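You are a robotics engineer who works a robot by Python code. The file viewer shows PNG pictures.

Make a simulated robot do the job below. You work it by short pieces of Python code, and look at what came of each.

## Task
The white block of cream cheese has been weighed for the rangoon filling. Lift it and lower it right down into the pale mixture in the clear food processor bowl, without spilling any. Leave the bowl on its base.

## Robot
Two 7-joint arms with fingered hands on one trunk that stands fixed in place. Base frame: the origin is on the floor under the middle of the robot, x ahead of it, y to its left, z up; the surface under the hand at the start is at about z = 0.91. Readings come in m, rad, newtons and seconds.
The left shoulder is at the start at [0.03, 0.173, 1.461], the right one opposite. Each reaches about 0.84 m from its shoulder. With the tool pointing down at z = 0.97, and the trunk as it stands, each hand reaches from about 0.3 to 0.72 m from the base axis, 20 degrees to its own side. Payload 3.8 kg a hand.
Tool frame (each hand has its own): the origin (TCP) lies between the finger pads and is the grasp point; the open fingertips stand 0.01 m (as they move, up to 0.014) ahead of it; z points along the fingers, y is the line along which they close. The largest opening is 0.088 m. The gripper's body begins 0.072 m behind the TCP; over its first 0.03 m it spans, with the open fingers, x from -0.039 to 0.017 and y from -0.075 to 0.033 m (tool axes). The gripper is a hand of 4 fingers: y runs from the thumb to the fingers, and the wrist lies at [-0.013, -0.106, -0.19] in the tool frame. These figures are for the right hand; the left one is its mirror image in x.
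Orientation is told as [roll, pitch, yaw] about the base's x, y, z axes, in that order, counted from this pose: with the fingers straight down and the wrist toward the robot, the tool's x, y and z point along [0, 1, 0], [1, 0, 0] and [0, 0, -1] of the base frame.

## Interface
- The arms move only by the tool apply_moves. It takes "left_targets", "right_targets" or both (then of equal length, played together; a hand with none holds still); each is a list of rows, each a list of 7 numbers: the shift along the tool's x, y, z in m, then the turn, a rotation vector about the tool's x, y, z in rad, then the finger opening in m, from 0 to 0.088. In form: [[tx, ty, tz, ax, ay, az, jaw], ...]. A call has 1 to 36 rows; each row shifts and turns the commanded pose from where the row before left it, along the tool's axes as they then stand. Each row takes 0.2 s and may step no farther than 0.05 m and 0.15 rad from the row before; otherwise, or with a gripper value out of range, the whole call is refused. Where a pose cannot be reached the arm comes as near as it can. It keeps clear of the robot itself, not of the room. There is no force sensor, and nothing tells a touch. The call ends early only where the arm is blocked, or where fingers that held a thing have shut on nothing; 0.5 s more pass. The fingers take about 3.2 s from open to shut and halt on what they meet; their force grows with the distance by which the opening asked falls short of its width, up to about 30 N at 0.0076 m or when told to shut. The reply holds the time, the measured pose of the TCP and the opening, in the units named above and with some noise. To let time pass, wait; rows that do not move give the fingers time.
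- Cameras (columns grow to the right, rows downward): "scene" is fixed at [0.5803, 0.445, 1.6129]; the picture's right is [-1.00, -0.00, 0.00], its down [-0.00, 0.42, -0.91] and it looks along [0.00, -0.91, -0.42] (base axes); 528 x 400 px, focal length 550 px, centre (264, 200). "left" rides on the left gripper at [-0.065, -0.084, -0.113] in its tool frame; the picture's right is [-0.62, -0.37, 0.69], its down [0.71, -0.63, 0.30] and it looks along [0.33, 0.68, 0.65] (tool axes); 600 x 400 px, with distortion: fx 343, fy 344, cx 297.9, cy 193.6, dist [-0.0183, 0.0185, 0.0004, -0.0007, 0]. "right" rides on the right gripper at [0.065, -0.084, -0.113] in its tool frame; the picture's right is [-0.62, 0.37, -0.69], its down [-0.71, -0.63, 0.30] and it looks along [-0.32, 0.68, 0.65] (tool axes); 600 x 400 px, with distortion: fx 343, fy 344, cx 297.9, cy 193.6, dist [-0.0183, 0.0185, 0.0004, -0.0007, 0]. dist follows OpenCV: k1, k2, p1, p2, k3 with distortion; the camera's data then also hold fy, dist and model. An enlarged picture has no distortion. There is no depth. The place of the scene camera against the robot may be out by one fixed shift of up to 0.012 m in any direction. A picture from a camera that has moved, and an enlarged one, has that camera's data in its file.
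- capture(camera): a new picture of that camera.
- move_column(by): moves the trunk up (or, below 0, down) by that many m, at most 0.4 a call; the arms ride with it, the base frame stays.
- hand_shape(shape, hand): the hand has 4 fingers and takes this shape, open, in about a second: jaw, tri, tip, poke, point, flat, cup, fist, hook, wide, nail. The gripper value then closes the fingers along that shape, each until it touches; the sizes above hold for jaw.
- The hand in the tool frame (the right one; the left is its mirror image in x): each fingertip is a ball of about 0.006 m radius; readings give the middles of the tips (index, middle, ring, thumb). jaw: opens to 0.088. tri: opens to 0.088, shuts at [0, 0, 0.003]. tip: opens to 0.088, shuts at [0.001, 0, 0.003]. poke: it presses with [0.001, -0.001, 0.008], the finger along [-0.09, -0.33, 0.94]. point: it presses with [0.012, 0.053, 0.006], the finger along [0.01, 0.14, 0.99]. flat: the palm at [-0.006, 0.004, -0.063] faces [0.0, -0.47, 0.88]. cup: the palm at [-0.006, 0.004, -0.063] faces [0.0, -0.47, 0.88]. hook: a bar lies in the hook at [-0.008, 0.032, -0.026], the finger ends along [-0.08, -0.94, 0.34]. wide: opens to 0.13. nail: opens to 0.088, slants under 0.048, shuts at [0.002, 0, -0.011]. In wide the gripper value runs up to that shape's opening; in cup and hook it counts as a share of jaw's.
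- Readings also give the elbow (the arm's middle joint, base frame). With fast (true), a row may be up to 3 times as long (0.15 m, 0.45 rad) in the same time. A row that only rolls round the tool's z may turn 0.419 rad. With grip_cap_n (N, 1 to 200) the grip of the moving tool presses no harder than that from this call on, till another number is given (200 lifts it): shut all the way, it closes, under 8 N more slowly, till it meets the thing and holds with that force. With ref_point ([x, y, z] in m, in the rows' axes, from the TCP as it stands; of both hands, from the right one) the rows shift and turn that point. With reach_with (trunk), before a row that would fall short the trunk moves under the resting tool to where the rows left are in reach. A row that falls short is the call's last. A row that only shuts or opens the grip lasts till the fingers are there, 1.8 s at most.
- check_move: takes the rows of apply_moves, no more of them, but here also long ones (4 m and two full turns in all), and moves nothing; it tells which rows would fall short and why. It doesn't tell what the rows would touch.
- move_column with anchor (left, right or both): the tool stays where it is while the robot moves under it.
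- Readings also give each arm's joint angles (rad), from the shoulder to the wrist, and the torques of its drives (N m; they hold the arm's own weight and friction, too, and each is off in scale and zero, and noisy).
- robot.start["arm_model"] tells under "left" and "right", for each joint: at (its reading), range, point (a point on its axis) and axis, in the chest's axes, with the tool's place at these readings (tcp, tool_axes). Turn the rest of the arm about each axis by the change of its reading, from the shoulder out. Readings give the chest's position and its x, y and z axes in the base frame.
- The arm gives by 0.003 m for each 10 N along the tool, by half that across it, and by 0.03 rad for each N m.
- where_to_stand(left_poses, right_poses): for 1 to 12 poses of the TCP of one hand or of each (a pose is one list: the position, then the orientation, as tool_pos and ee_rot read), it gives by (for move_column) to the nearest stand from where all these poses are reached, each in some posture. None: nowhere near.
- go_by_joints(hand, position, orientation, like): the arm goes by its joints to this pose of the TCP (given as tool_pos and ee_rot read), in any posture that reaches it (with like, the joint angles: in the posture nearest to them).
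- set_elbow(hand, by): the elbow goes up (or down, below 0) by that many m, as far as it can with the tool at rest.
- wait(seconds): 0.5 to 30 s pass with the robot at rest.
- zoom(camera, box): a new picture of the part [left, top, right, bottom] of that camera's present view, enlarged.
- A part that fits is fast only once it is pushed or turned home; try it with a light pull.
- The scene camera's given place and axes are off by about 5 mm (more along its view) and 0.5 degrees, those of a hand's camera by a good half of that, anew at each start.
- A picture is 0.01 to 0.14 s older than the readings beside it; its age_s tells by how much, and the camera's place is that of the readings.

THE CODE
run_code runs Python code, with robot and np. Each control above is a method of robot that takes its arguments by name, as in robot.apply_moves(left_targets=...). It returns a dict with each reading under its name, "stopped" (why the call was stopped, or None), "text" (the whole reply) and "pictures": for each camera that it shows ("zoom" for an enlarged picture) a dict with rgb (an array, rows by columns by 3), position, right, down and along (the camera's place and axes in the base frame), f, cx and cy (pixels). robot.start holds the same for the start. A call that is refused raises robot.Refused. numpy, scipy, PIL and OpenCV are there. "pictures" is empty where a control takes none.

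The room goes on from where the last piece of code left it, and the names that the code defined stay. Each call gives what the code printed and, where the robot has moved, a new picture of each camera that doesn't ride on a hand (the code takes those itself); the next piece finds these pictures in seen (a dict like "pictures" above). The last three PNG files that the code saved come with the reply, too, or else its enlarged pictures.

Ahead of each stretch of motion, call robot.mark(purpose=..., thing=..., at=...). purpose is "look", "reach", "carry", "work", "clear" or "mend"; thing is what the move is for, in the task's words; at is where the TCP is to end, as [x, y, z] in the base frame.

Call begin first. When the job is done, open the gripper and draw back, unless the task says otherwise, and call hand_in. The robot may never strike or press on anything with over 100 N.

Request:
begin()

```text
The code runs in /workdir/runs/start0.
clock: 0.0
left_tool_pos: [0.5077, 0.0355, 1.4336]
left_ee_rot: [0.001, 0.0, 0.001]
left_grip_width: 0.0873
left_shape: jaw
left_fingertips: [[-0.005, 0.0486, 0.0024], [0.0087, 0.0501, 0.0039], [0.0232, 0.0498, -0.0002], [-0.0001, -0.05, 0.0007]]
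left_joint angles: [-0.583, 0.428, -0.187, 1.873, -0.97, 0.553, 1.087]
left_joint torques: [-3.47, -9.92, 1.93, -5.98, -0.16, -0.28, 0.03]
left_elbow: [0.1739, 0.1904, 1.7517]
right_tool_pos: [0.3114, -0.3687, 1.4341]
right_ee_rot: [-0.001, 0.0, 0.0]
right_grip_width: 0.0878
right_shape: jaw
right_fingertips: [[0.0051, 0.049, 0.0016], [-0.0094, 0.0503, 0.003], [-0.0233, 0.0498, 0.0001], [-0.0003, -0.0499, 0.0013]]
right_joint angles: [0.578, -0.3, -0.077, 2.306, 0.307, 0.445, -1.009]
right_joint torques: [-0.86, -4.56, 1.99, -4.54, 0.21, -0.26, 0.0]
right_elbow: [-0.0252, -0.2528, 1.7717]
trunk travel left (down, up): [-0.468, 0.122]
chest position: [0.0002, -0.0007, 1.4612]
chest axes: [[1.0, 0.0004, -0.0002], [-0.0004, 1.0, 0.0001], [0.0002, -0.0001, 1.0]]
at 0 s; pictures: scene
```

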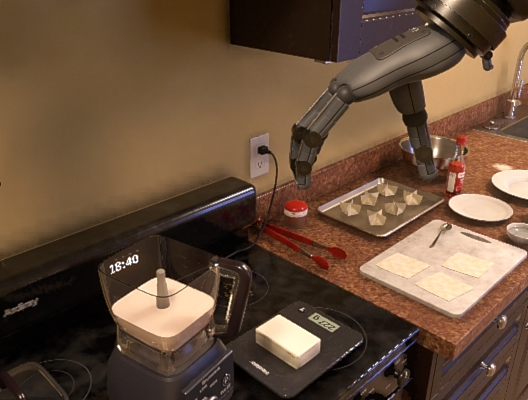

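```python
from PIL import Image
import json
print({k:(v if k not in('pictures','text') else None) for k,v in robot.start.items()})
def save(p,name,scale=1):
    im=Image.fromarray(np.asarray(p['rgb']).astype(np.uint8))
    if scale!=1: im=im.resize((int(im.width*scale),int(im.height*scale)),Image.LANCZOS)
    im.save(name)
def info(p): return {k:v for k,v in p.items() if k!='rgb'}
z1=robot.zoom(camera='scene',box=[80,210,380,400])['pictures']['zoom']; print(info(z1),z1['rgb'].shape); save(z1,'z1.png',2)
l0=robot.capture(camera='left')['pictures']['left']; print(info(l0)); save(l0,'l0.png',2)
r0=robot.capture(camera='right')['pictures']['right']; print(info(r0)); save(r0,'r0.png',2)
print(info(robot.start['pictures']['scene']))
```

```text
{'stopped': None, 'text': None, 'clock': 0.0, 'left_tool_pos': [0.5077, 0.0355, 1.4336], 'left_ee_rot': [0.001, 0.0, 0.001], 'left_grip_width': 0.0873, 'left_shape': 'jaw', 'left_fingertips': [[-0.005, 0.0486, 0.0024], [0.0087, 0.0501, 0.0039], [0.0232, 0.0498, -0.0002], [-0.0001, -0.05, 0.0007]], 'left_joint angles': [-0.583, 0.428, -0.187, 1.873, -0.97, 0.553, 1.087], 'left_joint torques': [-3.47, -9.92, 1.93, -5.98, -0.16, -0.28, 0.03], 'left_elbow': [0.1739, 0.1904, 1.7517], 'right_tool_pos': [0.3114, -0.3687, 1.4341], 'right_ee_rot': [-0.001, 0.0, 0.0], 'right_grip_width': 0.0878, 'right_shape': 'jaw', 'right_fingertips': [[0.0051, 0.049, 0.0016], [-0.0094, 0.0503, 0.003], [-0.0233, 0.0498, 0.0001], [-0.0003, -0.0499, 0.0013]], 'right_joint angles': [0.578, -0.3, -0.077, 2.306, 0.307, 0.445, -1.009], 'right_joint torques': [-0.86, -4.56, 1.99, -4.54, 0.21, -0.26, 0.0], 'right_elbow': [-0.0252, -0.2528, 1.7717], 'trunk travel left (down, up)': [-0.468, 0.122], 'chest position': [0.0002, -0.0007, 1.4612], 'chest axes': [[1.0, 0.0004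, -0.0002], [-0.0004, 1.0, 0.0001], [0.0002, -0.0001, 1.0]], 'pictures': None, 'arm_model': {'left': {'at': [-0.58311, 0.42761, -0.18588, 1.87274, -0.96988, 0.55397, 1.08804], 'range': [[-2.25147, 2.25147], [-1.46608, 2.05949], [-2.56563, 2.56563], [0.03491, 2.56563], [-2.86234, 2.86234], [-2.00713, 2.00713], [-3.00197, 3.00197]], 'point': [[0.0298, 0.1193, -0.1483], [0.0297, 0.1735, 0.0003], [0.0632, 0.183, 0.0905], [0.1714, 0.1888, 0.2916], [0.2594, 0.1429, 0.2698], [0.4025, 0.0487, 0.1621], [0.4446, 0.0487, 0.1062]], 'axis': [[-0.0002, 0.343, 0.9394], [0.5507, 0.7841, -0.2862], [-0.346, -0.0976, -0.9332], [0.4008, 0.8839, -0.2411], [-0.7071, 0.4657, 0.5321], [0.7071, 0.4644, 0.5332], [-0.602, -0.0002, 0.7985]], 'slides': [False, False, False, False, False, False, False], 'tcp': [0.5085, 0.0361, -0.0277], 'tool_axes': [[-0.0004, 1.0, 0.0], [1.0, 0.0004, 0.0002], [0.0002, 0.0, -1.0]]}, 'right': {'at': [0.57823, -0.2995, -0.07679, 2.30558, 0.30718, 0.44541, -1.0088], 'range': [[-2.25147, 2.25147], [-1.46608, 2.05949], [-2.56563, 2.56563], [0.03491, 2.56563], [-2.86234, 2.86234], [-2.00713, 2.00713], [-3.00197, 3.00197]], 'point': [[0.0298, -0.1191, -0.1483], [0.0297, -0.1733, 0.0003], [0.0058, -0.1904, 0.0924], [-0.0232, -0.2532, 0.3102], [0.0575, -0.308, 0.2816], [0.2045, -0.3818, 0.1637], [0.2467, -0.3817, 0.1078]], 'axis': [[0.0002, 0.3428, -0.9394], [0.5465, 0.7867, 0.2872], [-0.2473, -0.1761, 0.9528], [0.6062, 0.739, 0.2939], [0.7266, -0.3645, -0.5824], [0.6756, 0.5331, 0.5093], [0.6019, 0.0001, -0.7986]], 'slides': [False, False, False, False, False, False, False], 'tcp': [0.3105, -0.3691, -0.0261], 'tool_axes': [[-0.0003, 1.0, -0.0001], [1.0, 0.0003, 0.0001], [0.0001, -0.0001, -1.0]]}}}
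{'position': array([0.5803, 0.445 , 1.6129]), 'right': array([-1.    , -0.0033,  0.    ]), 'down': array([-0.0014,  0.4193, -0.9079]), 'along': array([ 0.003 , -0.9078, -0.4193]), 'f': 967.1, 'cx': 323.8, 'cy': 48.0, 'age_s': 0.053} (400, 528, 3)
{'position': array([ 0.4243, -0.0282,  1.5469]), 'right': array([-0.3683, -0.6193, -0.6934]), 'down': array([-0.6301,  0.7147, -0.3036]), 'along': array([ 0.6836,  0.3251, -0.6534]), 'f': 343.0, 'cx': 297.9, 'cy': 193.6, 'fy': 344.0, 'dist': array([-0.0183,  0.0185,  0.0004, -0.0007,  0.    ]), 'model': 'radial', 'age_s': 0.026}
{'position': array([ 0.2277, -0.3037,  1.548 ]), 'right': array([ 0.37  , -0.6199,  0.692 ]), 'down': array([-0.6306, -0.7145, -0.3029]), 'along': array([ 0.6822, -0.3244, -0.6553]), 'f': 343.0, 'cx': 297.9, 'cy': 193.6, 'fy': 344.0, 'dist': array([-0.0183,  0.0185,  0.0004, -0.0007,  0.    ]), 'model': 'radial', 'age_s': 0.042}
{'position': array([0.5803, 0.445 , 1.6129]), 'right': array([-1.    , -0.0033,  0.    ]), 'down': array([-0.0014,  0.4193, -0.9079]), 'along': array([ 0.003 , -0.9078, -0.4193]), 'f': 549.5, 'cx': 264.0, 'cy': 200.0, 'age_s': 0.053}
at 0 s; pictures: z1.png, l0.png, r0.png
```

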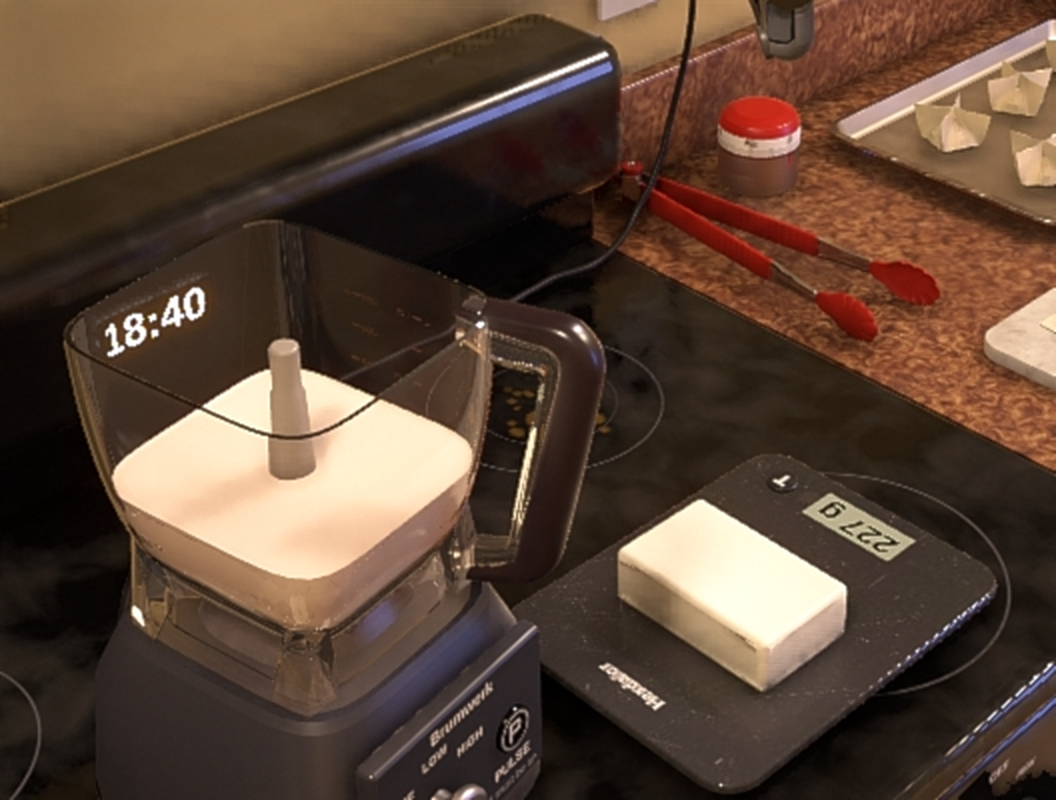

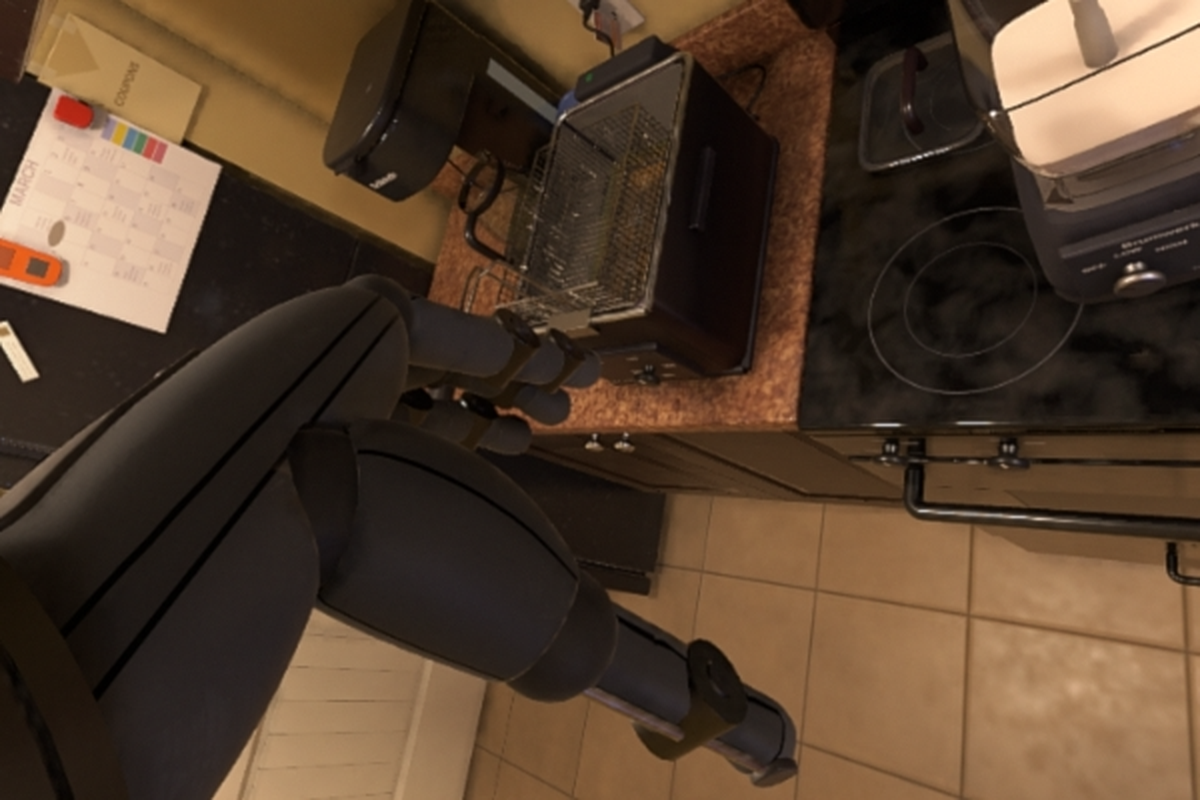

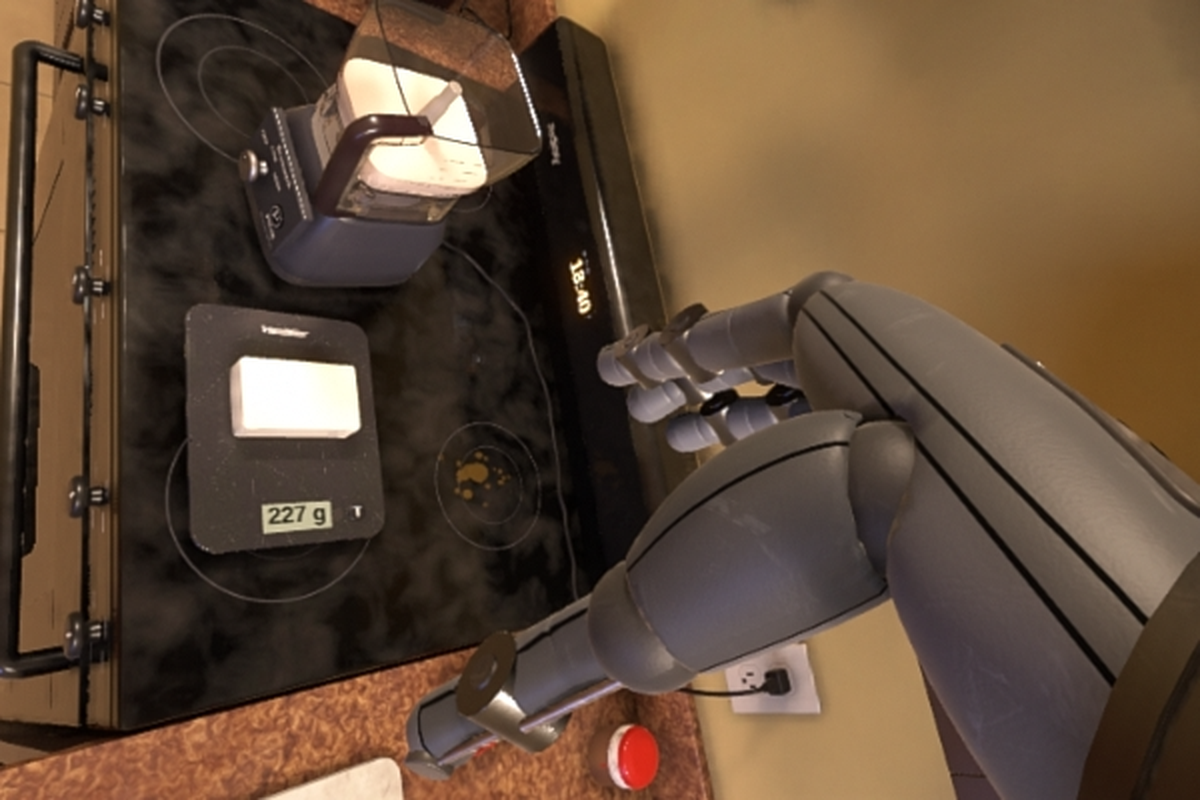

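```python
zs_b=robot.zoom(camera='scene',box=[240,302,340,378])['pictures']['zoom']; print(info(zs_b),zs_b['rgb'].shape); save(zs_b,'a.png',2)
zr_b=robot.zoom(camera='right',box=[95,163,200,233])['pictures']['zoom']; print(info(zr_b),zr_b['rgb'].shape); save(zr_b,'b.png',2)
```

```text
{'position': array([0.5803, 0.445 , 1.6129]), 'right': array([-1.    , -0.0033,  0.    ]), 'down': array([-0.0014,  0.4193, -0.9079]), 'along': array([ 0.003 , -0.9078, -0.4193]), 'f': 2892.1, 'cx': 127.2, 'cy': -536.8, 'age_s': 0.053} (400, 528, 3)
{'position': array([ 0.2277, -0.3037,  1.548 ]), 'right': array([ 0.37  , -0.6199,  0.692 ]), 'down': array([-0.6306, -0.7145, -0.3029]), 'along': array([ 0.6822, -0.3244, -0.6553]), 'f': 1938.1, 'cx': 1151.6, 'cy': 173.1, 'age_s': 0.042} (396, 600, 3)
at 0 s; pictures: a.png, b.png
```

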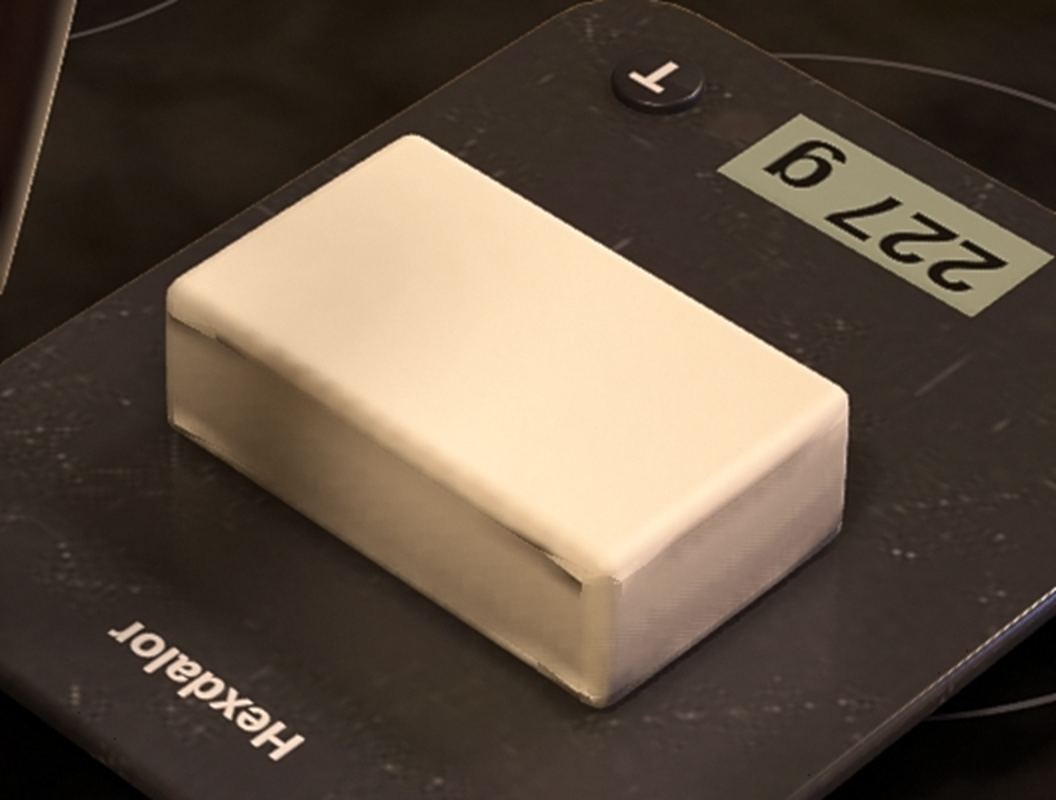

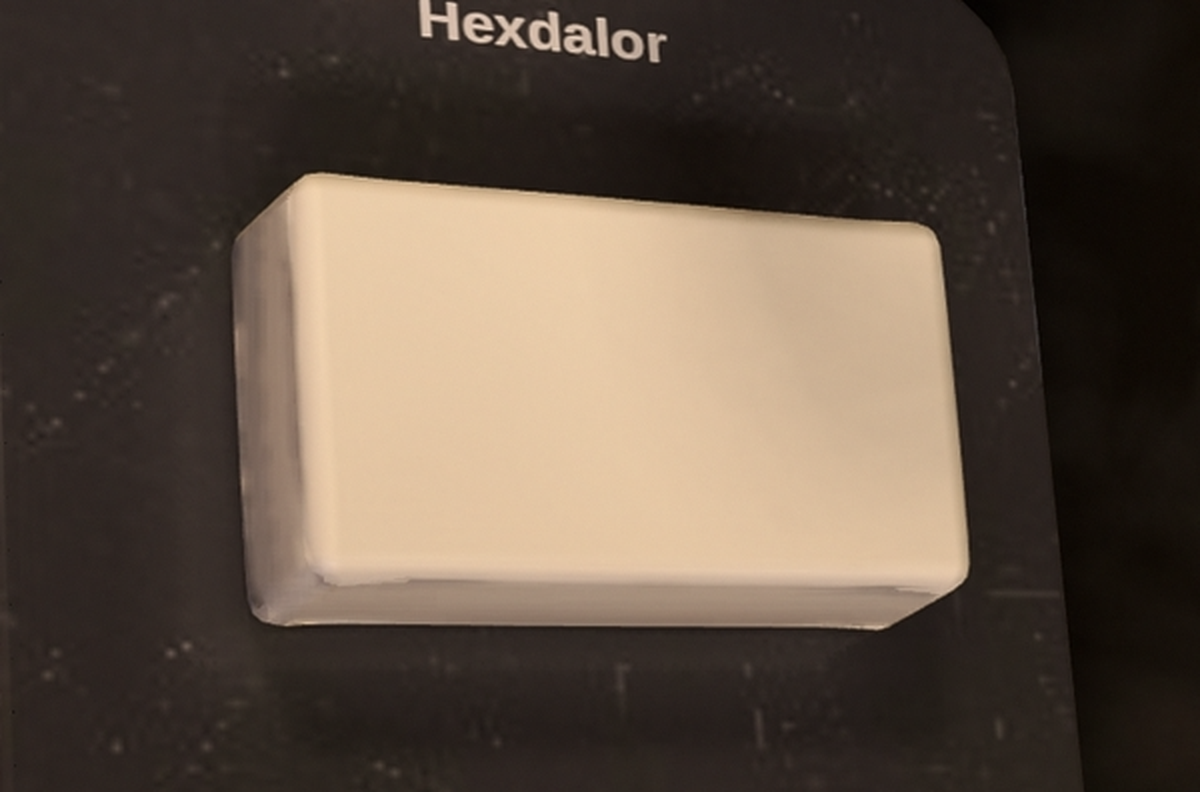

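```python
zs_w=robot.zoom(camera='scene',box=[80,225,265,365])['pictures']['zoom']; print(info(zs_w),zs_w['rgb'].shape); save(zs_w,'c.png',2)
zr_w=robot.zoom(camera='right',box=[110,0,305,130])['pictures']['zoom']; print(info(zr_w),zr_w['rgb'].shape); save(zr_w,'d.png',2)
zl_w=robot.zoom(camera='left',box=[420,0,600,120])['pictures']['zoom']; print(info(zl_w),zl_w['rgb'].shape); save(zl_w,'e.png',2)
```

```text
{'position': array([0.5803, 0.445 , 1.6129]), 'right': array([-1.    , -0.0033,  0.    ]), 'down': array([-0.0014,  0.4193, -0.9079]), 'along': array([ 0.003 , -0.9078, -0.4193]), 'f': 1568.3, 'cx': 525.1, 'cy': -71.1, 'age_s': 0.053} (400, 528, 3)
{'position': array([ 0.2277, -0.3037,  1.548 ]), 'right': array([ 0.37  , -0.6199,  0.692 ]), 'down': array([-0.6306, -0.7145, -0.3029]), 'along': array([ 0.6822, -0.3244, -0.6553]), 'f': 1040.8, 'cx': 575.0, 'cy': 588.3, 'age_s': 0.042} (396, 600, 3)
{'position': array([ 0.4243, -0.0282,  1.5469]), 'right': array([-0.3683, -0.6193, -0.6934]), 'down': array([-0.6301,  0.7147, -0.3036]), 'along': array([ 0.6836,  0.3251, -0.6534]), 'f': 1126.4, 'cx': -399.5, 'cy': 637.5, 'age_s': 0.026} (396, 600, 3)
at 0 s; pictures: c.png, d.png, e.png
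```

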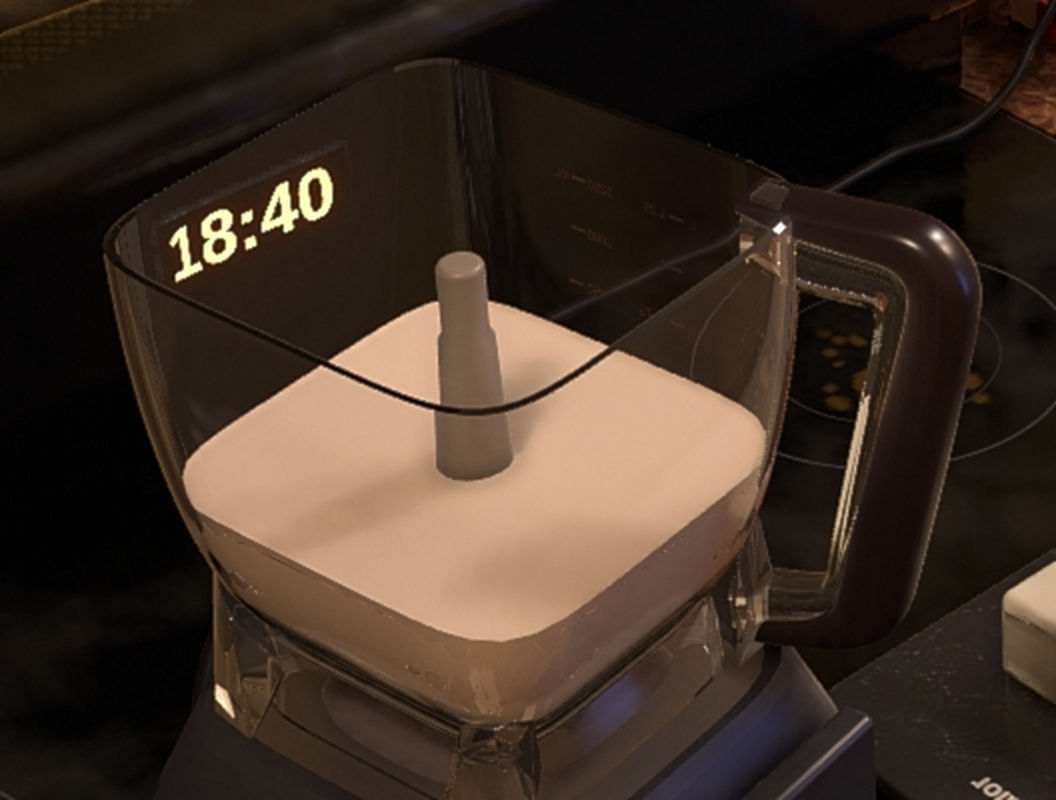

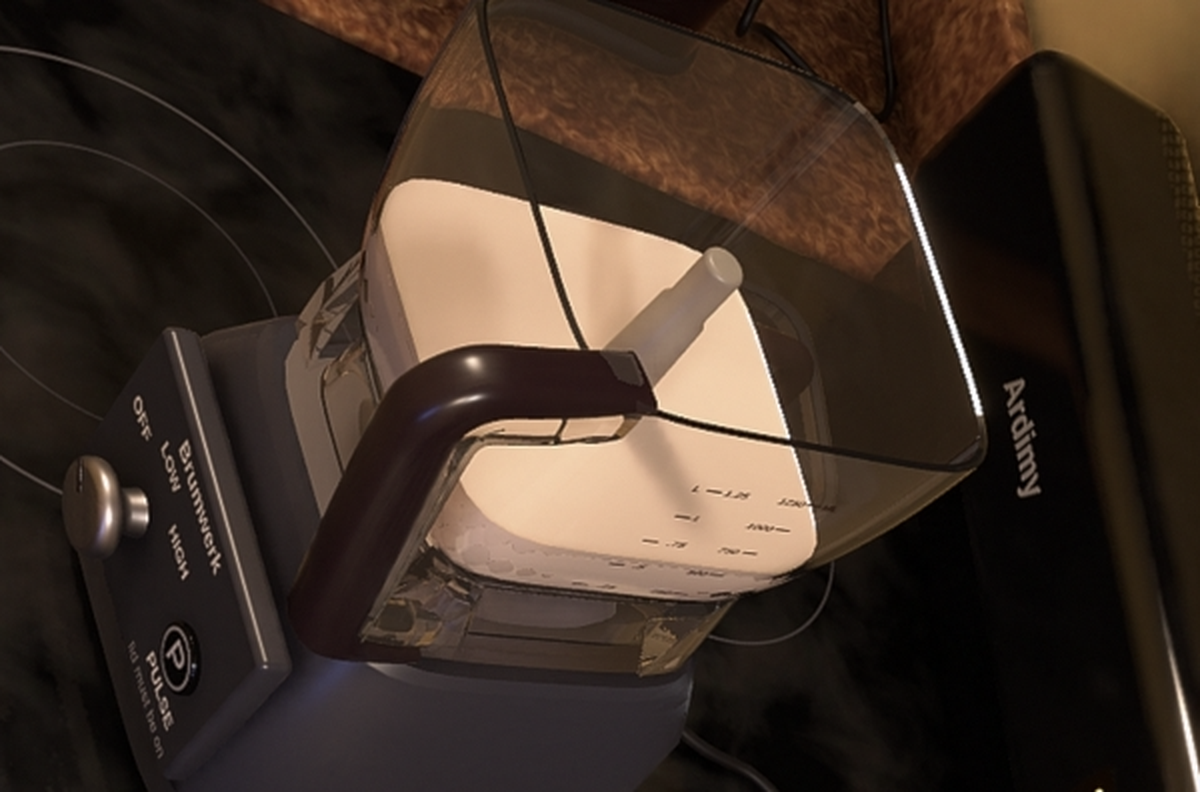

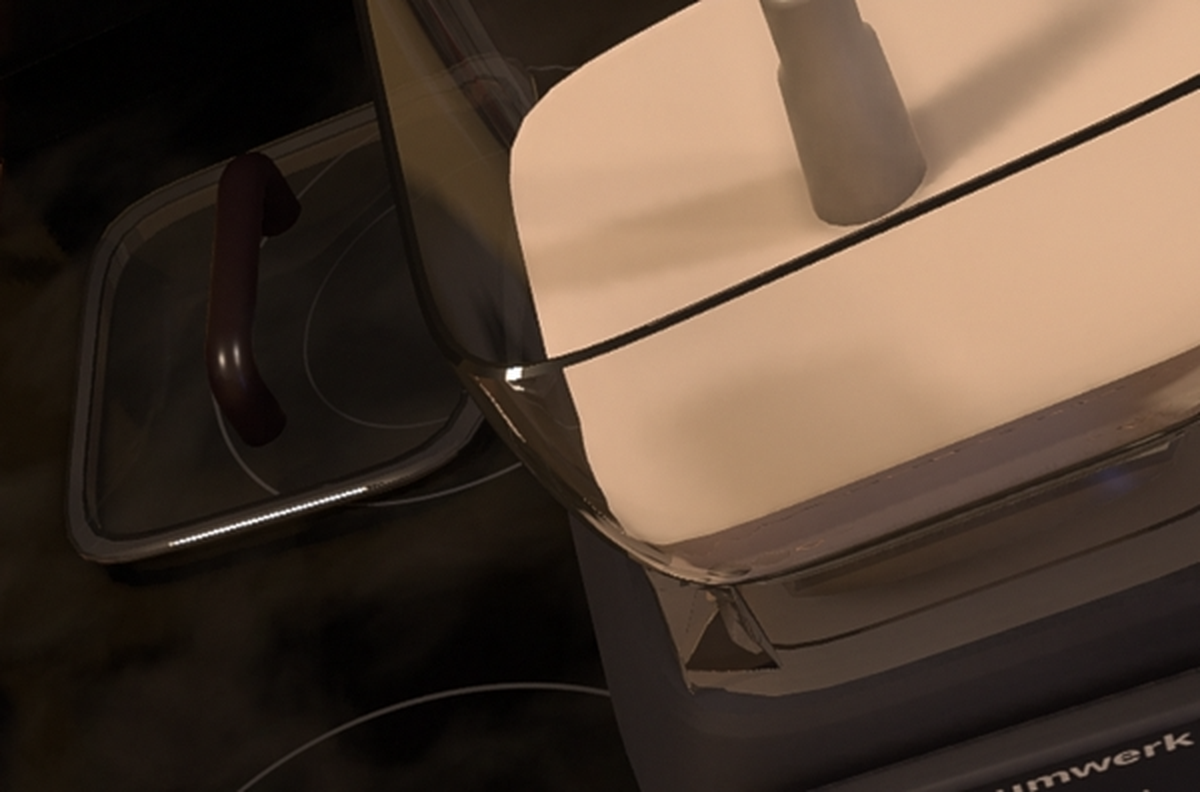

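```python
from scipy.optimize import least_squares
from scipy.spatial.transform import Rotation as Rot
import cv2
def ray(p,u,v,s=2):
    u=(u+0.5)/s-0.5; v=(v+0.5)/s-0.5
    x=(u-p['cx'])/p['f']; y=(v-p['cy'])/p.get('fy',p['f'])
    if 'dist' in p and p['dist'] is not None:
        K=np.array([[p['f'],0,p['cx']],[0,p.get('fy',p['f']),p['cy']],[0,0,1]])
        x,y=cv2.undistortPoints(np.array([[[u,v]]],float),K,np.array(p['dist'],float))[0,0]
    d=np.array(p['along'])+x*np.array(p['right'])+y*np.array(p['down'])
    return np.array(p['position']),d/np.linalg.norm(d)
def proj(p,X,s=2):
    X=np.atleast_2d(X)-np.array(p['position'])
    x=X@np.array(p['right']);y=X@np.array(p['down']);z=X@np.array(p['along'])
    x=x/z;y=y/z
    if 'dist' in p and p['dist'] is not None:
        k1,k2,p1,p2,k3=p['dist']; r2=x*x+y*y; g=1+k1*r2+k2*r2*r2
        x,y=x*g+2*p1*x*y+p2*(r2+2*x*x), y*g+p1*(r2+2*y*y)+2*p2*x*y
    u=x*p['f']+p['cx']; v=y*p.get('fy',p['f'])+p['cy']
    return np.stack([(u+.5)*s-.5,(v+.5)*s-.5],1)
def tri(*rays):
    A=np.zeros((3,3));b=np.zeros(3)
    for o,d in rays:
        M=np.eye(3)-np.outer(d,d);A+=M;b+=M@o
    X=np.linalg.solve(A,b)
    return X,[round(float(np.linalg.norm(np.cross(X-o,d))),4) for o,d in rays]
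def onz(r,z):
    o,d=r; return o+d*(z-o[2])/d[2]
np.set_printoptions(precision=4,suppress=True)
pts={'A':((412,130),(972,582)),'B':((853,393),(308,580)),'C':((606,580),(298,172)),'D':((162,292),(937,224)),"C'":((602,712),(232,243)),"B'":((843,535),(250,622)),'r':((112,630),(666,40)),'H':((301,738),(420,36))}
P={}
for k,(a,b) in pts.items():
    P[k],e=tri(ray(zs_b,*a),ray(zr_b,*b)); print(k,P[k],e)
for a,b in ['AB','BC','CD','DA']: print(a,b,np.linalg.norm(P[a]-P[b]),np.degrees(np.arctan2(*(P[b]-P[a])[[1,0]])))
print('spindle top',tri(ray(zs_w,461,264),ray(zr_w,723,268)))
print('spindle base',tri(ray(zs_w,474,460),ray(zl_w,867,178)))
print('handle top',tri(ray(zs_w,770,192),ray(zr_w,622,366)))
```

```text
A [ 0.5522 -0.4015  0.9827] [0.0037, 0.0037]
B [ 0.4801 -0.3315  0.9819] [0.003, 0.003]
C [ 0.5246 -0.2882  0.98  ] [0.0019, 0.0019]
D [ 0.5962 -0.3584  0.9806] [0.0036, 0.0036]
C' [ 0.5241 -0.2894  0.9514] [0.0023, 0.0023]
B' [ 0.4814 -0.3312  0.9528] [0.002, 0.002]
r [ 0.604  -0.3089  0.9501] [0.0033, 0.0033]
H [ 0.5727 -0.2838  0.9501] [0.0031, 0.0031]
A B 0.10047009287001572 135.83495730325308
B C 0.062122675925885065 44.17942744599276
C D 0.10019971655221009 -44.409196973629804
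D A 0.06169371640805071 -135.58105905437156
spindle top (array([ 0.7305, -0.2406,  1.1758]), [0.006, 0.006])
spindle base (array([ 0.7297, -0.2318,  1.1226]), [0.0052, 0.0052])
handle top (array([ 0.6513, -0.2495,  1.1927]), [0.0055, 0.0055])
at 0 s; pictures: none, as the robot has not moved
```

```python
zs_p=robot.zoom(camera='scene',box=[160,335,248,400])['pictures']['zoom']; save(zs_p,'a.png',2)
zr_p=robot.zoom(camera='right',box=[95,50,200,125])['pictures']['zoom']; save(zr_p,'b.png',2)
zl_p=robot.zoom(camera='left',box=[500,90,600,157])['pictures']['zoom']; save(zl_p,'c.png',2)
```

```text
at 0 s; pictures: a.png, b.png, c.png
```

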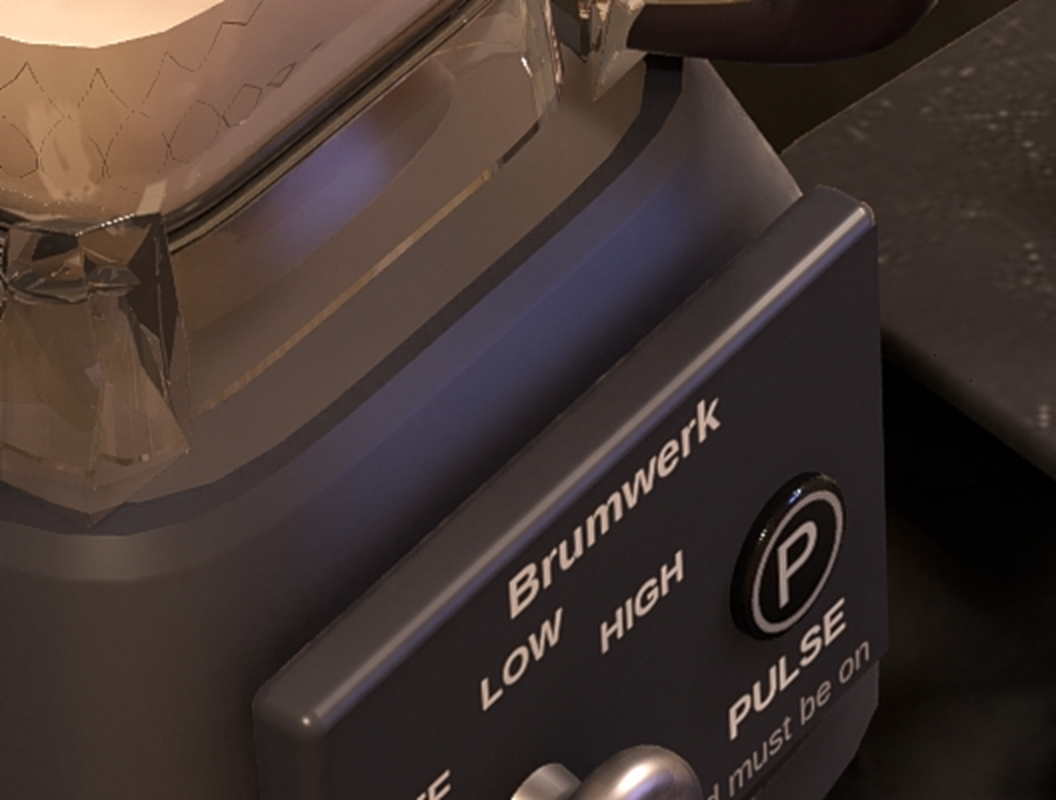

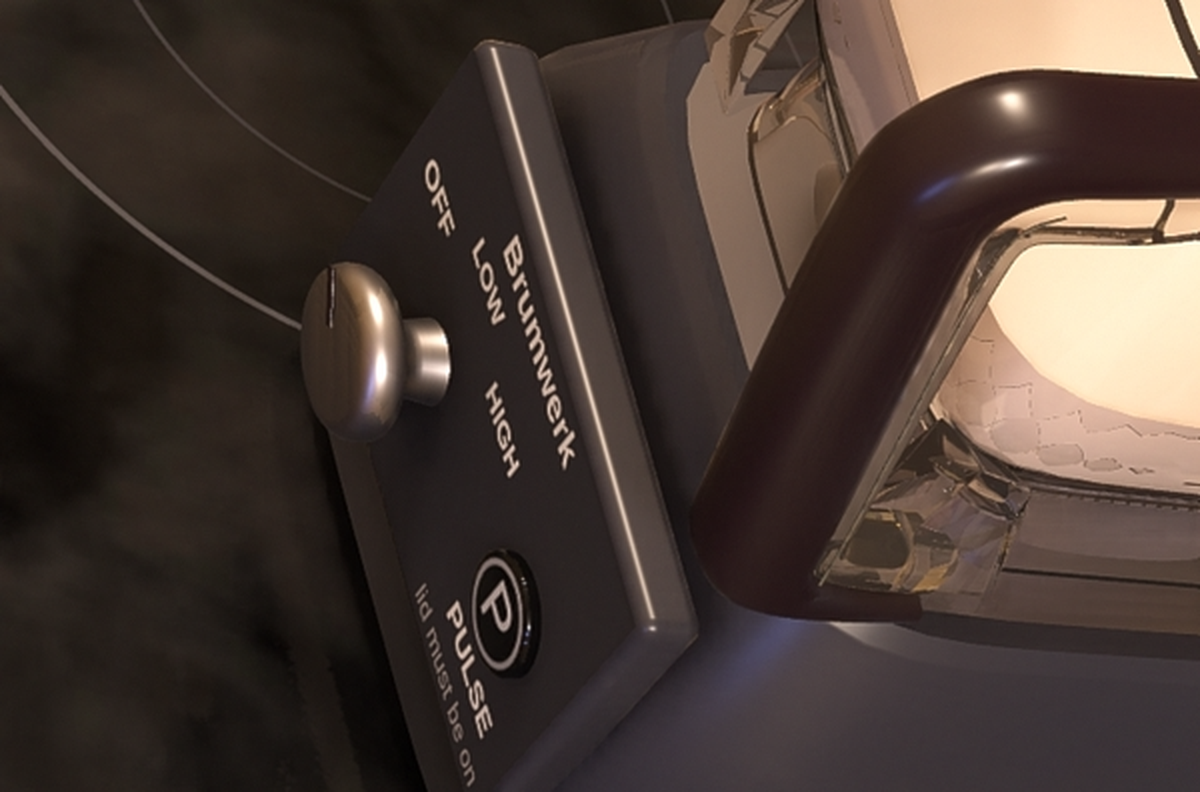

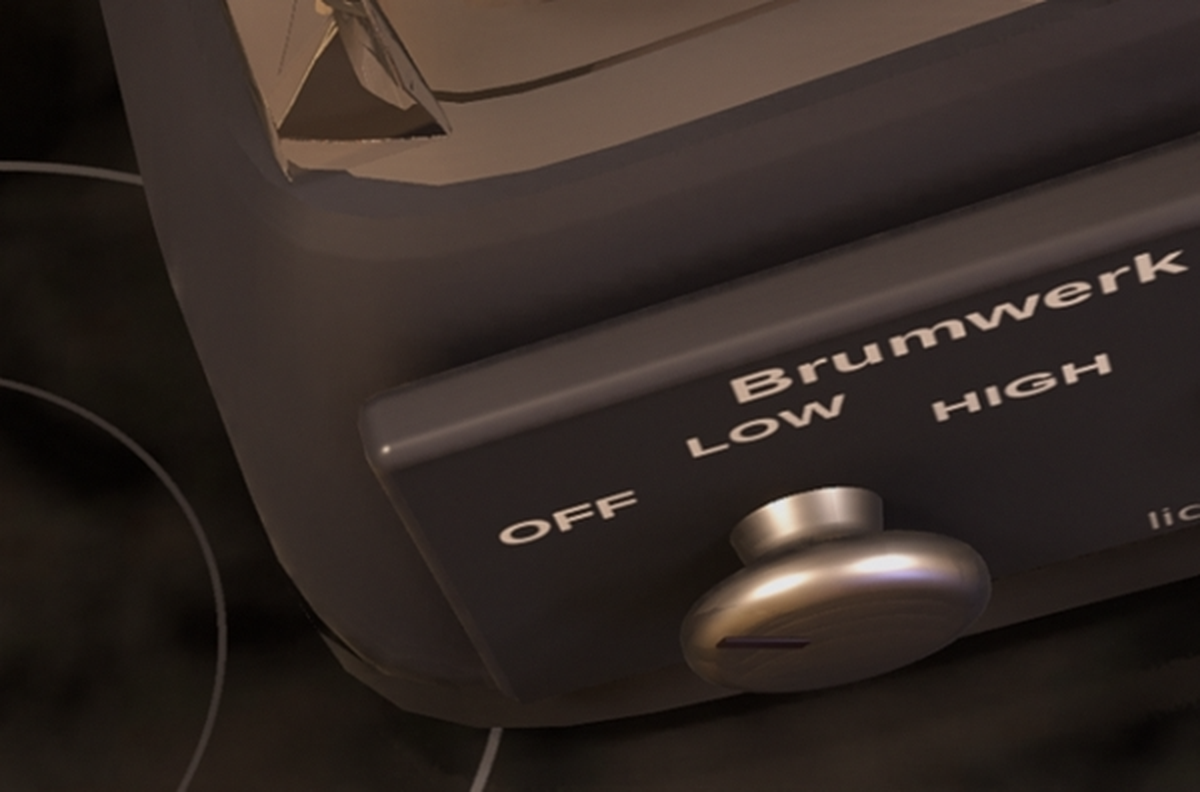

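```python
zr_d=robot.zoom(camera='right',box=[110,225,205,290])['pictures']['zoom']; save(zr_d,'a.png',2)
zs_o=robot.zoom(camera='scene',box=[235,125,375,231])['pictures']['zoom']; save(zs_o,'b.png',2)
zr_o=robot.zoom(camera='right',box=[280,305,422,400])['pictures']['zoom']; save(zr_o,'c.png',2)
```

```text
at 0 s; pictures: a.png, b.png, c.png
```

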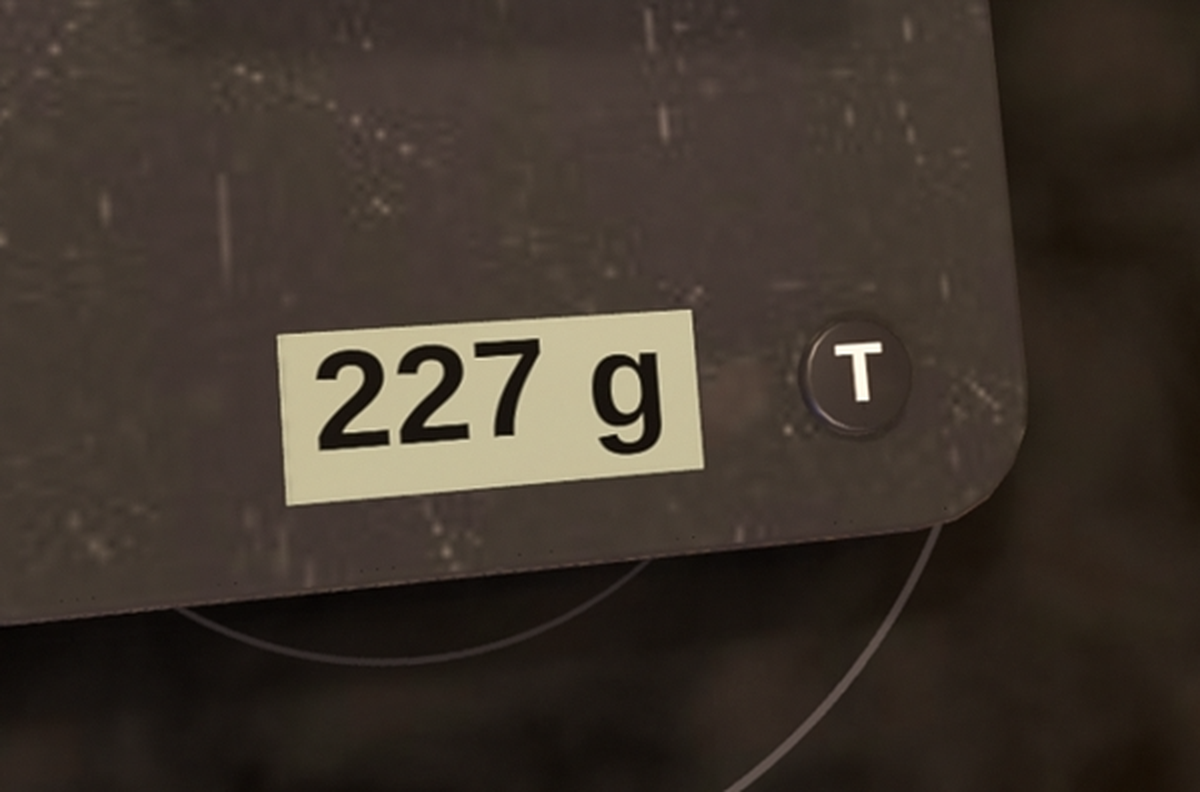

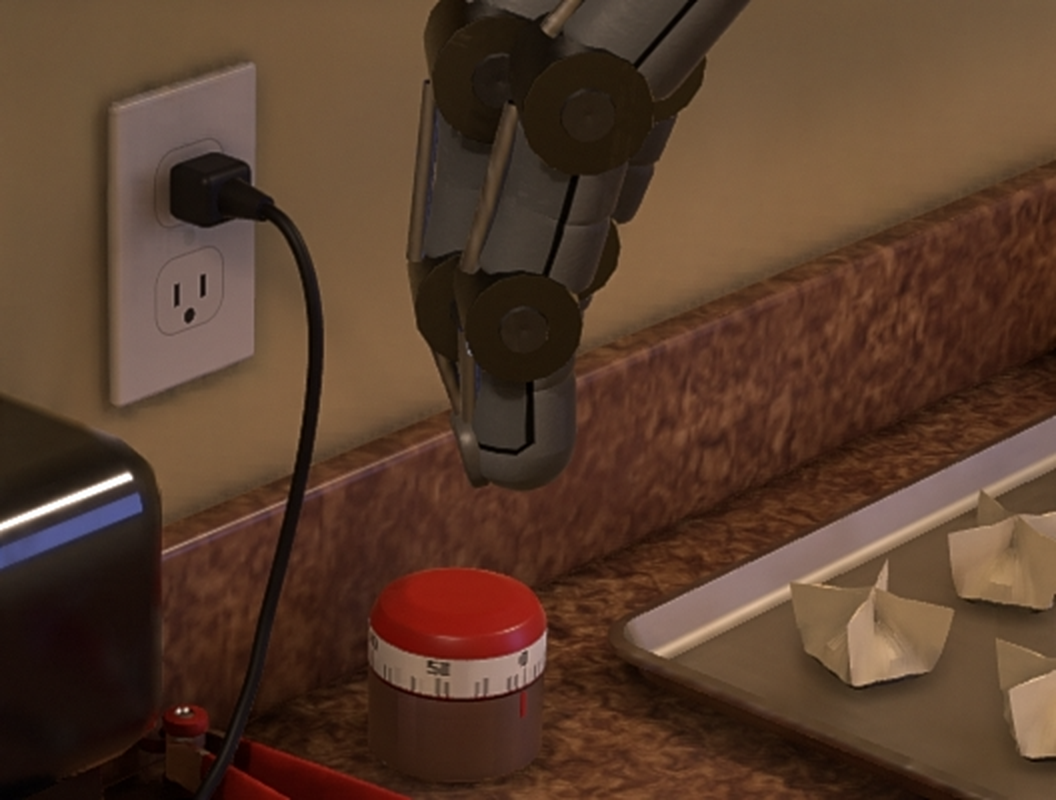

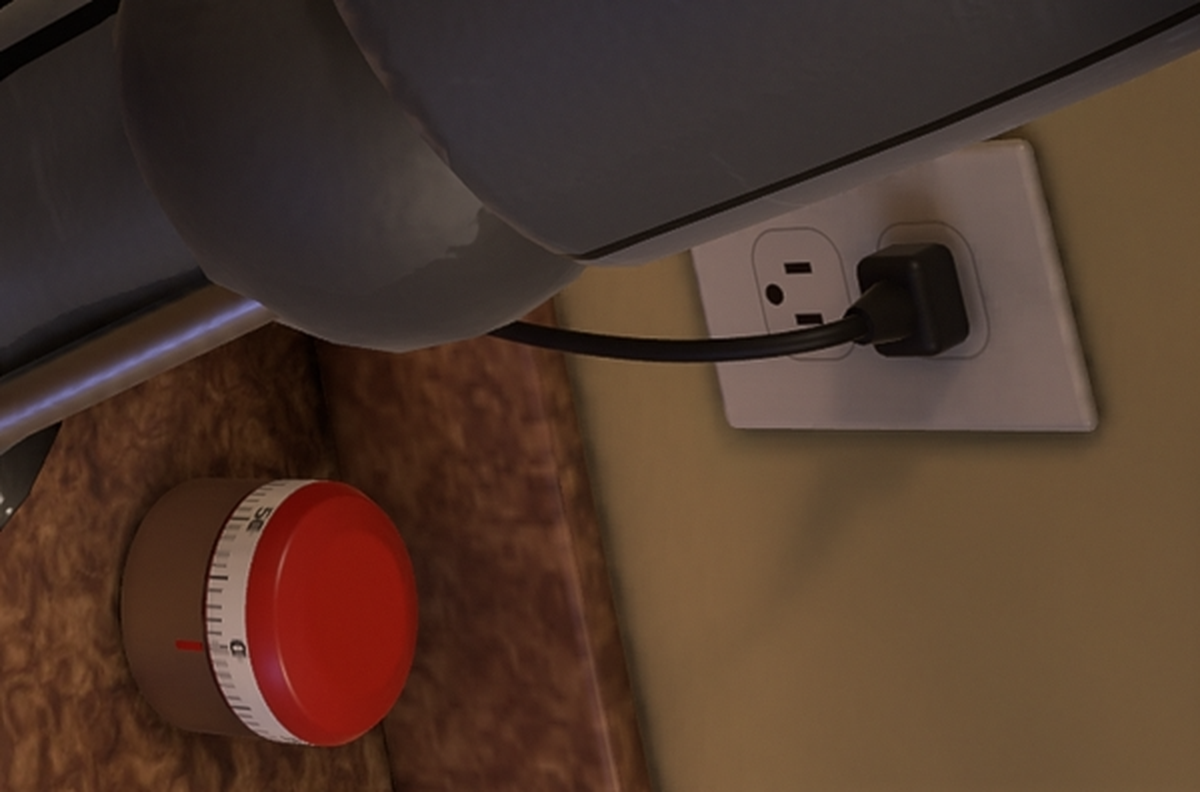

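```python
obs={
 'B':[('s',zs_p,511,619),('r',zr_p,504,250),('l',zl_p,739,404)],
 'k':[('s',zs_p,720,427),('r',zr_p,566,470),('l',zl_p,1187,269)],
 'L':[('s',zs_p,483,711),('r',zr_p,472,252),('l',zl_p,694,459)],
 'H2':[('s',zs_p,683,578),('r',zr_p,512,478),('l',zl_p,1112,371)],
 'H1':[('s',zs_p,602,654),('r',zr_p,486,394),('l',zl_p,938,422)],
 'dTL':[('s',zs_b,973,318),('r',zr_d,277,335)],
 'dTR':[('s',zs_b,717,171),('r',zr_d,692,309)],
 'dBR':[('s',zs_b,801,114),('r',zr_d,704,468)],
 'dBL':[('s',zs_b,1055,257),('r',zr_d,287,506)],
 'hr':[('s',zs_b,110,632),('r',zr_b,666,35)],
 'hH':[('s',zs_b,303,739),('r',zr_b,420,36)],
 'gnd':[('s',zs_o,189,316),('r',zr_o,774,294)],
 'slot':[('s',zs_o,177,295),('r',zr_o,798,268)],
 'red':[('s',zs_o,523,717),('r',zr_o,176,645)],
 'sp':[('s',zs_w,461,264),('r',zr_w,723,268)],
}
def adj(p,c):
    q=dict(p); R=Rot.from_rotvec(c[3:]).as_matrix()
    q['position']=np.array(p['position'])+c[:3]
    for k in('right','down','along'): q[k]=R@np.array(p[k])
    return q
keys=list(obs)
X0=np.array([tri(*[ray(p,u,v) for _,p,u,v in obs[k]])[0] for k in keys])
ring=np.array([0.5577,0.0587,1.4338])
def res(x):
    C={'s':x[:6],'r':x[6:12],'l':x[12:18]}; X=x[18:].reshape(-1,3); r=[]
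    for k,Xk in zip(keys,X):
        for c,p,u,v in obs[k]: r+=list((proj(adj(p,C[c]),Xk)[0]-[u,v])/2.5)
    r+=list((proj(adj(zs_o,C['s']),ring)[0]-[527,440])/15)
    r+=list(C['s'][:3]/0.008)+list(C['s'][3:]/0.007)
    for c in 'rl': r+=list(C[c][:3]/0.0025)+list(C[c][3:]/0.004)
    d=dict(zip(keys,X))
    zz=np.array([d[k][2] for k in('dTL','dTR','dBR','dBL','hr','hH')]); r+=list((zz-zz.mean())/0.0005)
    return np.array(r)
sol=least_squares(res,np.r_[np.zeros(18),X0.ravel()],x_scale=0.01)
C={'s':sol.x[:6],'r':sol.x[6:12],'l':sol.x[12:18]};print(C,sol.cost)
cov=np.linalg.inv(sol.jac.T@sol.jac); sd=np.sqrt(np.diag(cov))
for k,X,s in zip(keys,sol.x[18:].reshape(-1,3),sd[18:].reshape(-1,3)): print(k,X,s)
print(proj(zs_o,ring),proj(adj(zs_o,C['s']),ring))
for k,(a,b) in pts.items():
    P[k],e=tri(ray(adj(zs_b,C['s']),*a),ray(adj(zr_b,C['r']),*b)); print(k,P[k],e)
Sw,Rw,Lw=adj(zs_w,C['s']),adj(zr_w,C['r']),adj(zl_w,C['l'])
print('spindle base',tri(ray(Sw,474,460),ray(Lw,867,178)))
```

```text
{'s': array([ 0.0078, -0.0036, -0.0129,  0.0085,  0.0029, -0.0016]), 'r': array([-0.0007,  0.0001,  0.0011, -0.0006, -0.    ,  0.0013]), 'l': array([ 0.001 , -0.0001,  0.0009, -0.0008, -0.0019,  0.0005])} 5.94218347414034
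B [ 0.6775 -0.1709  1.011 ] [0.0028 0.0025 0.0043]
k [ 0.6547 -0.2048  1.0106] [0.0027 0.0026 0.0042]
L [ 0.6808 -0.166   1.0008] [0.0029 0.0025 0.0044]
H2 [ 0.6594 -0.1979  0.992 ] [0.0028 0.0026 0.0044]
H1 [ 0.6683 -0.1845  0.9921] [0.0028 0.0025 0.0044]
dTL [ 0.4591 -0.3889  0.9331] [0.0022 0.0033 0.005 ]
dTR [ 0.5019 -0.4312  0.933 ] [0.0024 0.0036 0.0051]
dBR [ 0.4848 -0.4482  0.9331] [0.0024 0.0037 0.0051]
dBL [ 0.4422 -0.4061  0.9331] [0.0022 0.0034 0.005 ]
hr [ 0.6116 -0.3068  0.9332] [0.0028 0.003  0.005 ]
hH [ 0.5794 -0.2818  0.9331] [0.0025 0.0028 0.005 ]
gnd [ 0.5992 -0.8795  1.0711] [0.0039 0.0079 0.0053]
slot [ 0.6033 -0.8746  1.0809] [0.0039 0.0078 0.0052]
red [ 0.482  -0.8482  0.9331] [0.0034 0.0081 0.0068]
sp [ 0.7379 -0.2368  1.1644] [0.003  0.0026 0.0031]
[[451.7488 572.935 ]] [[523.1355 436.8823]]
A [ 0.5595 -0.4031  0.963 ] [0.0, 0.0]
B [ 0.4864 -0.3315  0.9625] [0.0009, 0.0009]
C [ 0.5313 -0.2867  0.9624] [0.0003, 0.0003]
D [ 0.6038 -0.3583  0.9626] [0.0002, 0.0002]
C' [ 0.5306 -0.2879  0.9334] [0.0002, 0.0002]
B' [ 0.4875 -0.3312  0.9332] [0.0, 0.0]
r [ 0.6112 -0.3075  0.9329] [0.0001, 0.0001]
H [ 0.5796 -0.282   0.933 ] [0.0004, 0.0004]
spindle base (array([ 0.7402, -0.2387,  1.103 ]), [0.0004, 0.0004])
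at 0 s; pictures: none, as the robot has not moved
```

```python
mix=[(Sw,[(183,480),(188,462),(200,447),(260,408),(330,360),(400,317),(420,304),(437,300),(490,302),(520,311),(560,326),(620,352),(690,381),(740,406),(760,423),(766,440),(760,462),(740,482),(680,531),(620,577),(560,622),(530,636),(495,641),(460,638),(420,625),(350,592),(280,557),(210,519),(192,502)]),
(Rw,[(381,215),(388,193),(410,180),(440,180),(480,188),(530,201),(600,220),(680,244),(745,300),(770,375),(795,450),(815,520),(816,550),(800,568),(770,573),(700,566),(620,555),(540,541),(500,527),(470,500),(460,480),(417,360),(400,295),(385,240)]),
(Lw,[(697,2),(620,40),(560,80),(525,120),(511,155),(512,200),(525,270),(546,355),(720,532),(850,483),(1000,423),(1190,349)])]
rim=[(Sw,[(105,245),(112,225),(135,208),(200,170),(300,112),(385,70),(420,60),(460,60),(500,68),(600,103),(700,143),(740,256),(680,300),(610,350),(560,385),(520,404),(480,412),(440,407),(400,394),(330,366),(250,329),(180,297),(125,270)]),
(Rw,[(482,5),(490,60),(510,130),(535,205),(560,290),(585,347),(660,413),(720,428),(800,443),(880,458),(950,468),(978,455),(982,420),(940,290),(900,168),(880,125),(850,97),(800,75),(700,36),(610,3)]),
(Lw,[(360,5),(385,130),(410,250),(430,320),(460,357),(510,368),(560,360),(700,305),(850,241),(1000,174),(1195,82)])]
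def sdf(q,a,b,r):
    d=np.abs(q)-[a-r,b-r]
    return np.linalg.norm(np.maximum(d,0),axis=1)+np.minimum(d.max(1),0)-r
def fit(data,z0):
    def f(x):
        X=np.array([onz(ray(p,*uv),x[2]) for p,L in data for uv in L])
        c,s=np.cos(x[3]),np.sin(x[3]); q=(X[:,:2]-x[:2])@np.array([[c,-s],[s,c]])
        return sdf(q,*x[4:7])
    s=least_squares(f,[0.739,-0.238,z0,-0.6,0.07,0.07,0.02]); print(s.x,np.degrees(s.x[3]),np.std(s.fun)); return s.x
fm=fit(mix,1.10); fr=fit(rim,1.19)
from PIL import ImageDraw
im=Image.new('RGB',(900,900),'white');d=ImageDraw.Draw(im)
c,s=np.cos(fr[3]),np.sin(fr[3])
for i in range(-10,11):
    d.line([(450+i*40,0),(450+i*40,900)],fill=(225,225,225));d.line([(0,450+i*40),(900,450+i*40)],fill=(225,225,225))
for data,x in((mix,fm),(rim,fr)):
    for (p,L),col in zip(data,('red','green','blue')):
        for uv in L:
            q=(onz(ray(p,*uv),x[2])[:2]-fr[:2])@np.array([[c,-s],[s,c]])*4000
            d.ellipse([447+q[0],447-q[1],453+q[0],453-q[1]],fill=col)
im.save('a.png')
for a,b,z in (((436,462),(513,459),1.104),((439,335),(497,333),1.145),((435,268),(487,266),1.164)):
    print(np.linalg.norm(onz(ray(Sw,*a),z)-onz(ray(Sw,*b),z)),(onz(ray(Sw,*a),z)+onz(ray(Sw,*b),z))/2)
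zs_h=robot.zoom(camera='scene',box=[260,0,528,203])['pictures']['zoom']; save(zs_h,'b.png',2)
save(robot.start['pictures']['scene'],'c.png',2)
```

```text
[ 0.7385 -0.237   1.105  -0.5993  0.0643  0.0575  0.0246] -34.334841597013764 0.0006552963996994701
[ 0.7383 -0.2369  1.1783 -0.5946  0.071   0.0635  0.0246] -34.06747780946857 0.0007541874622378838
0.020067997050828765 [ 0.7394 -0.2367  1.104 ]
0.014765204968368176 [ 0.7376 -0.2347  1.145 ]
0.013119711608115899 [ 0.7383 -0.2367  1.164 ]
at 0 s; pictures: a.png, b.png, c.png
```

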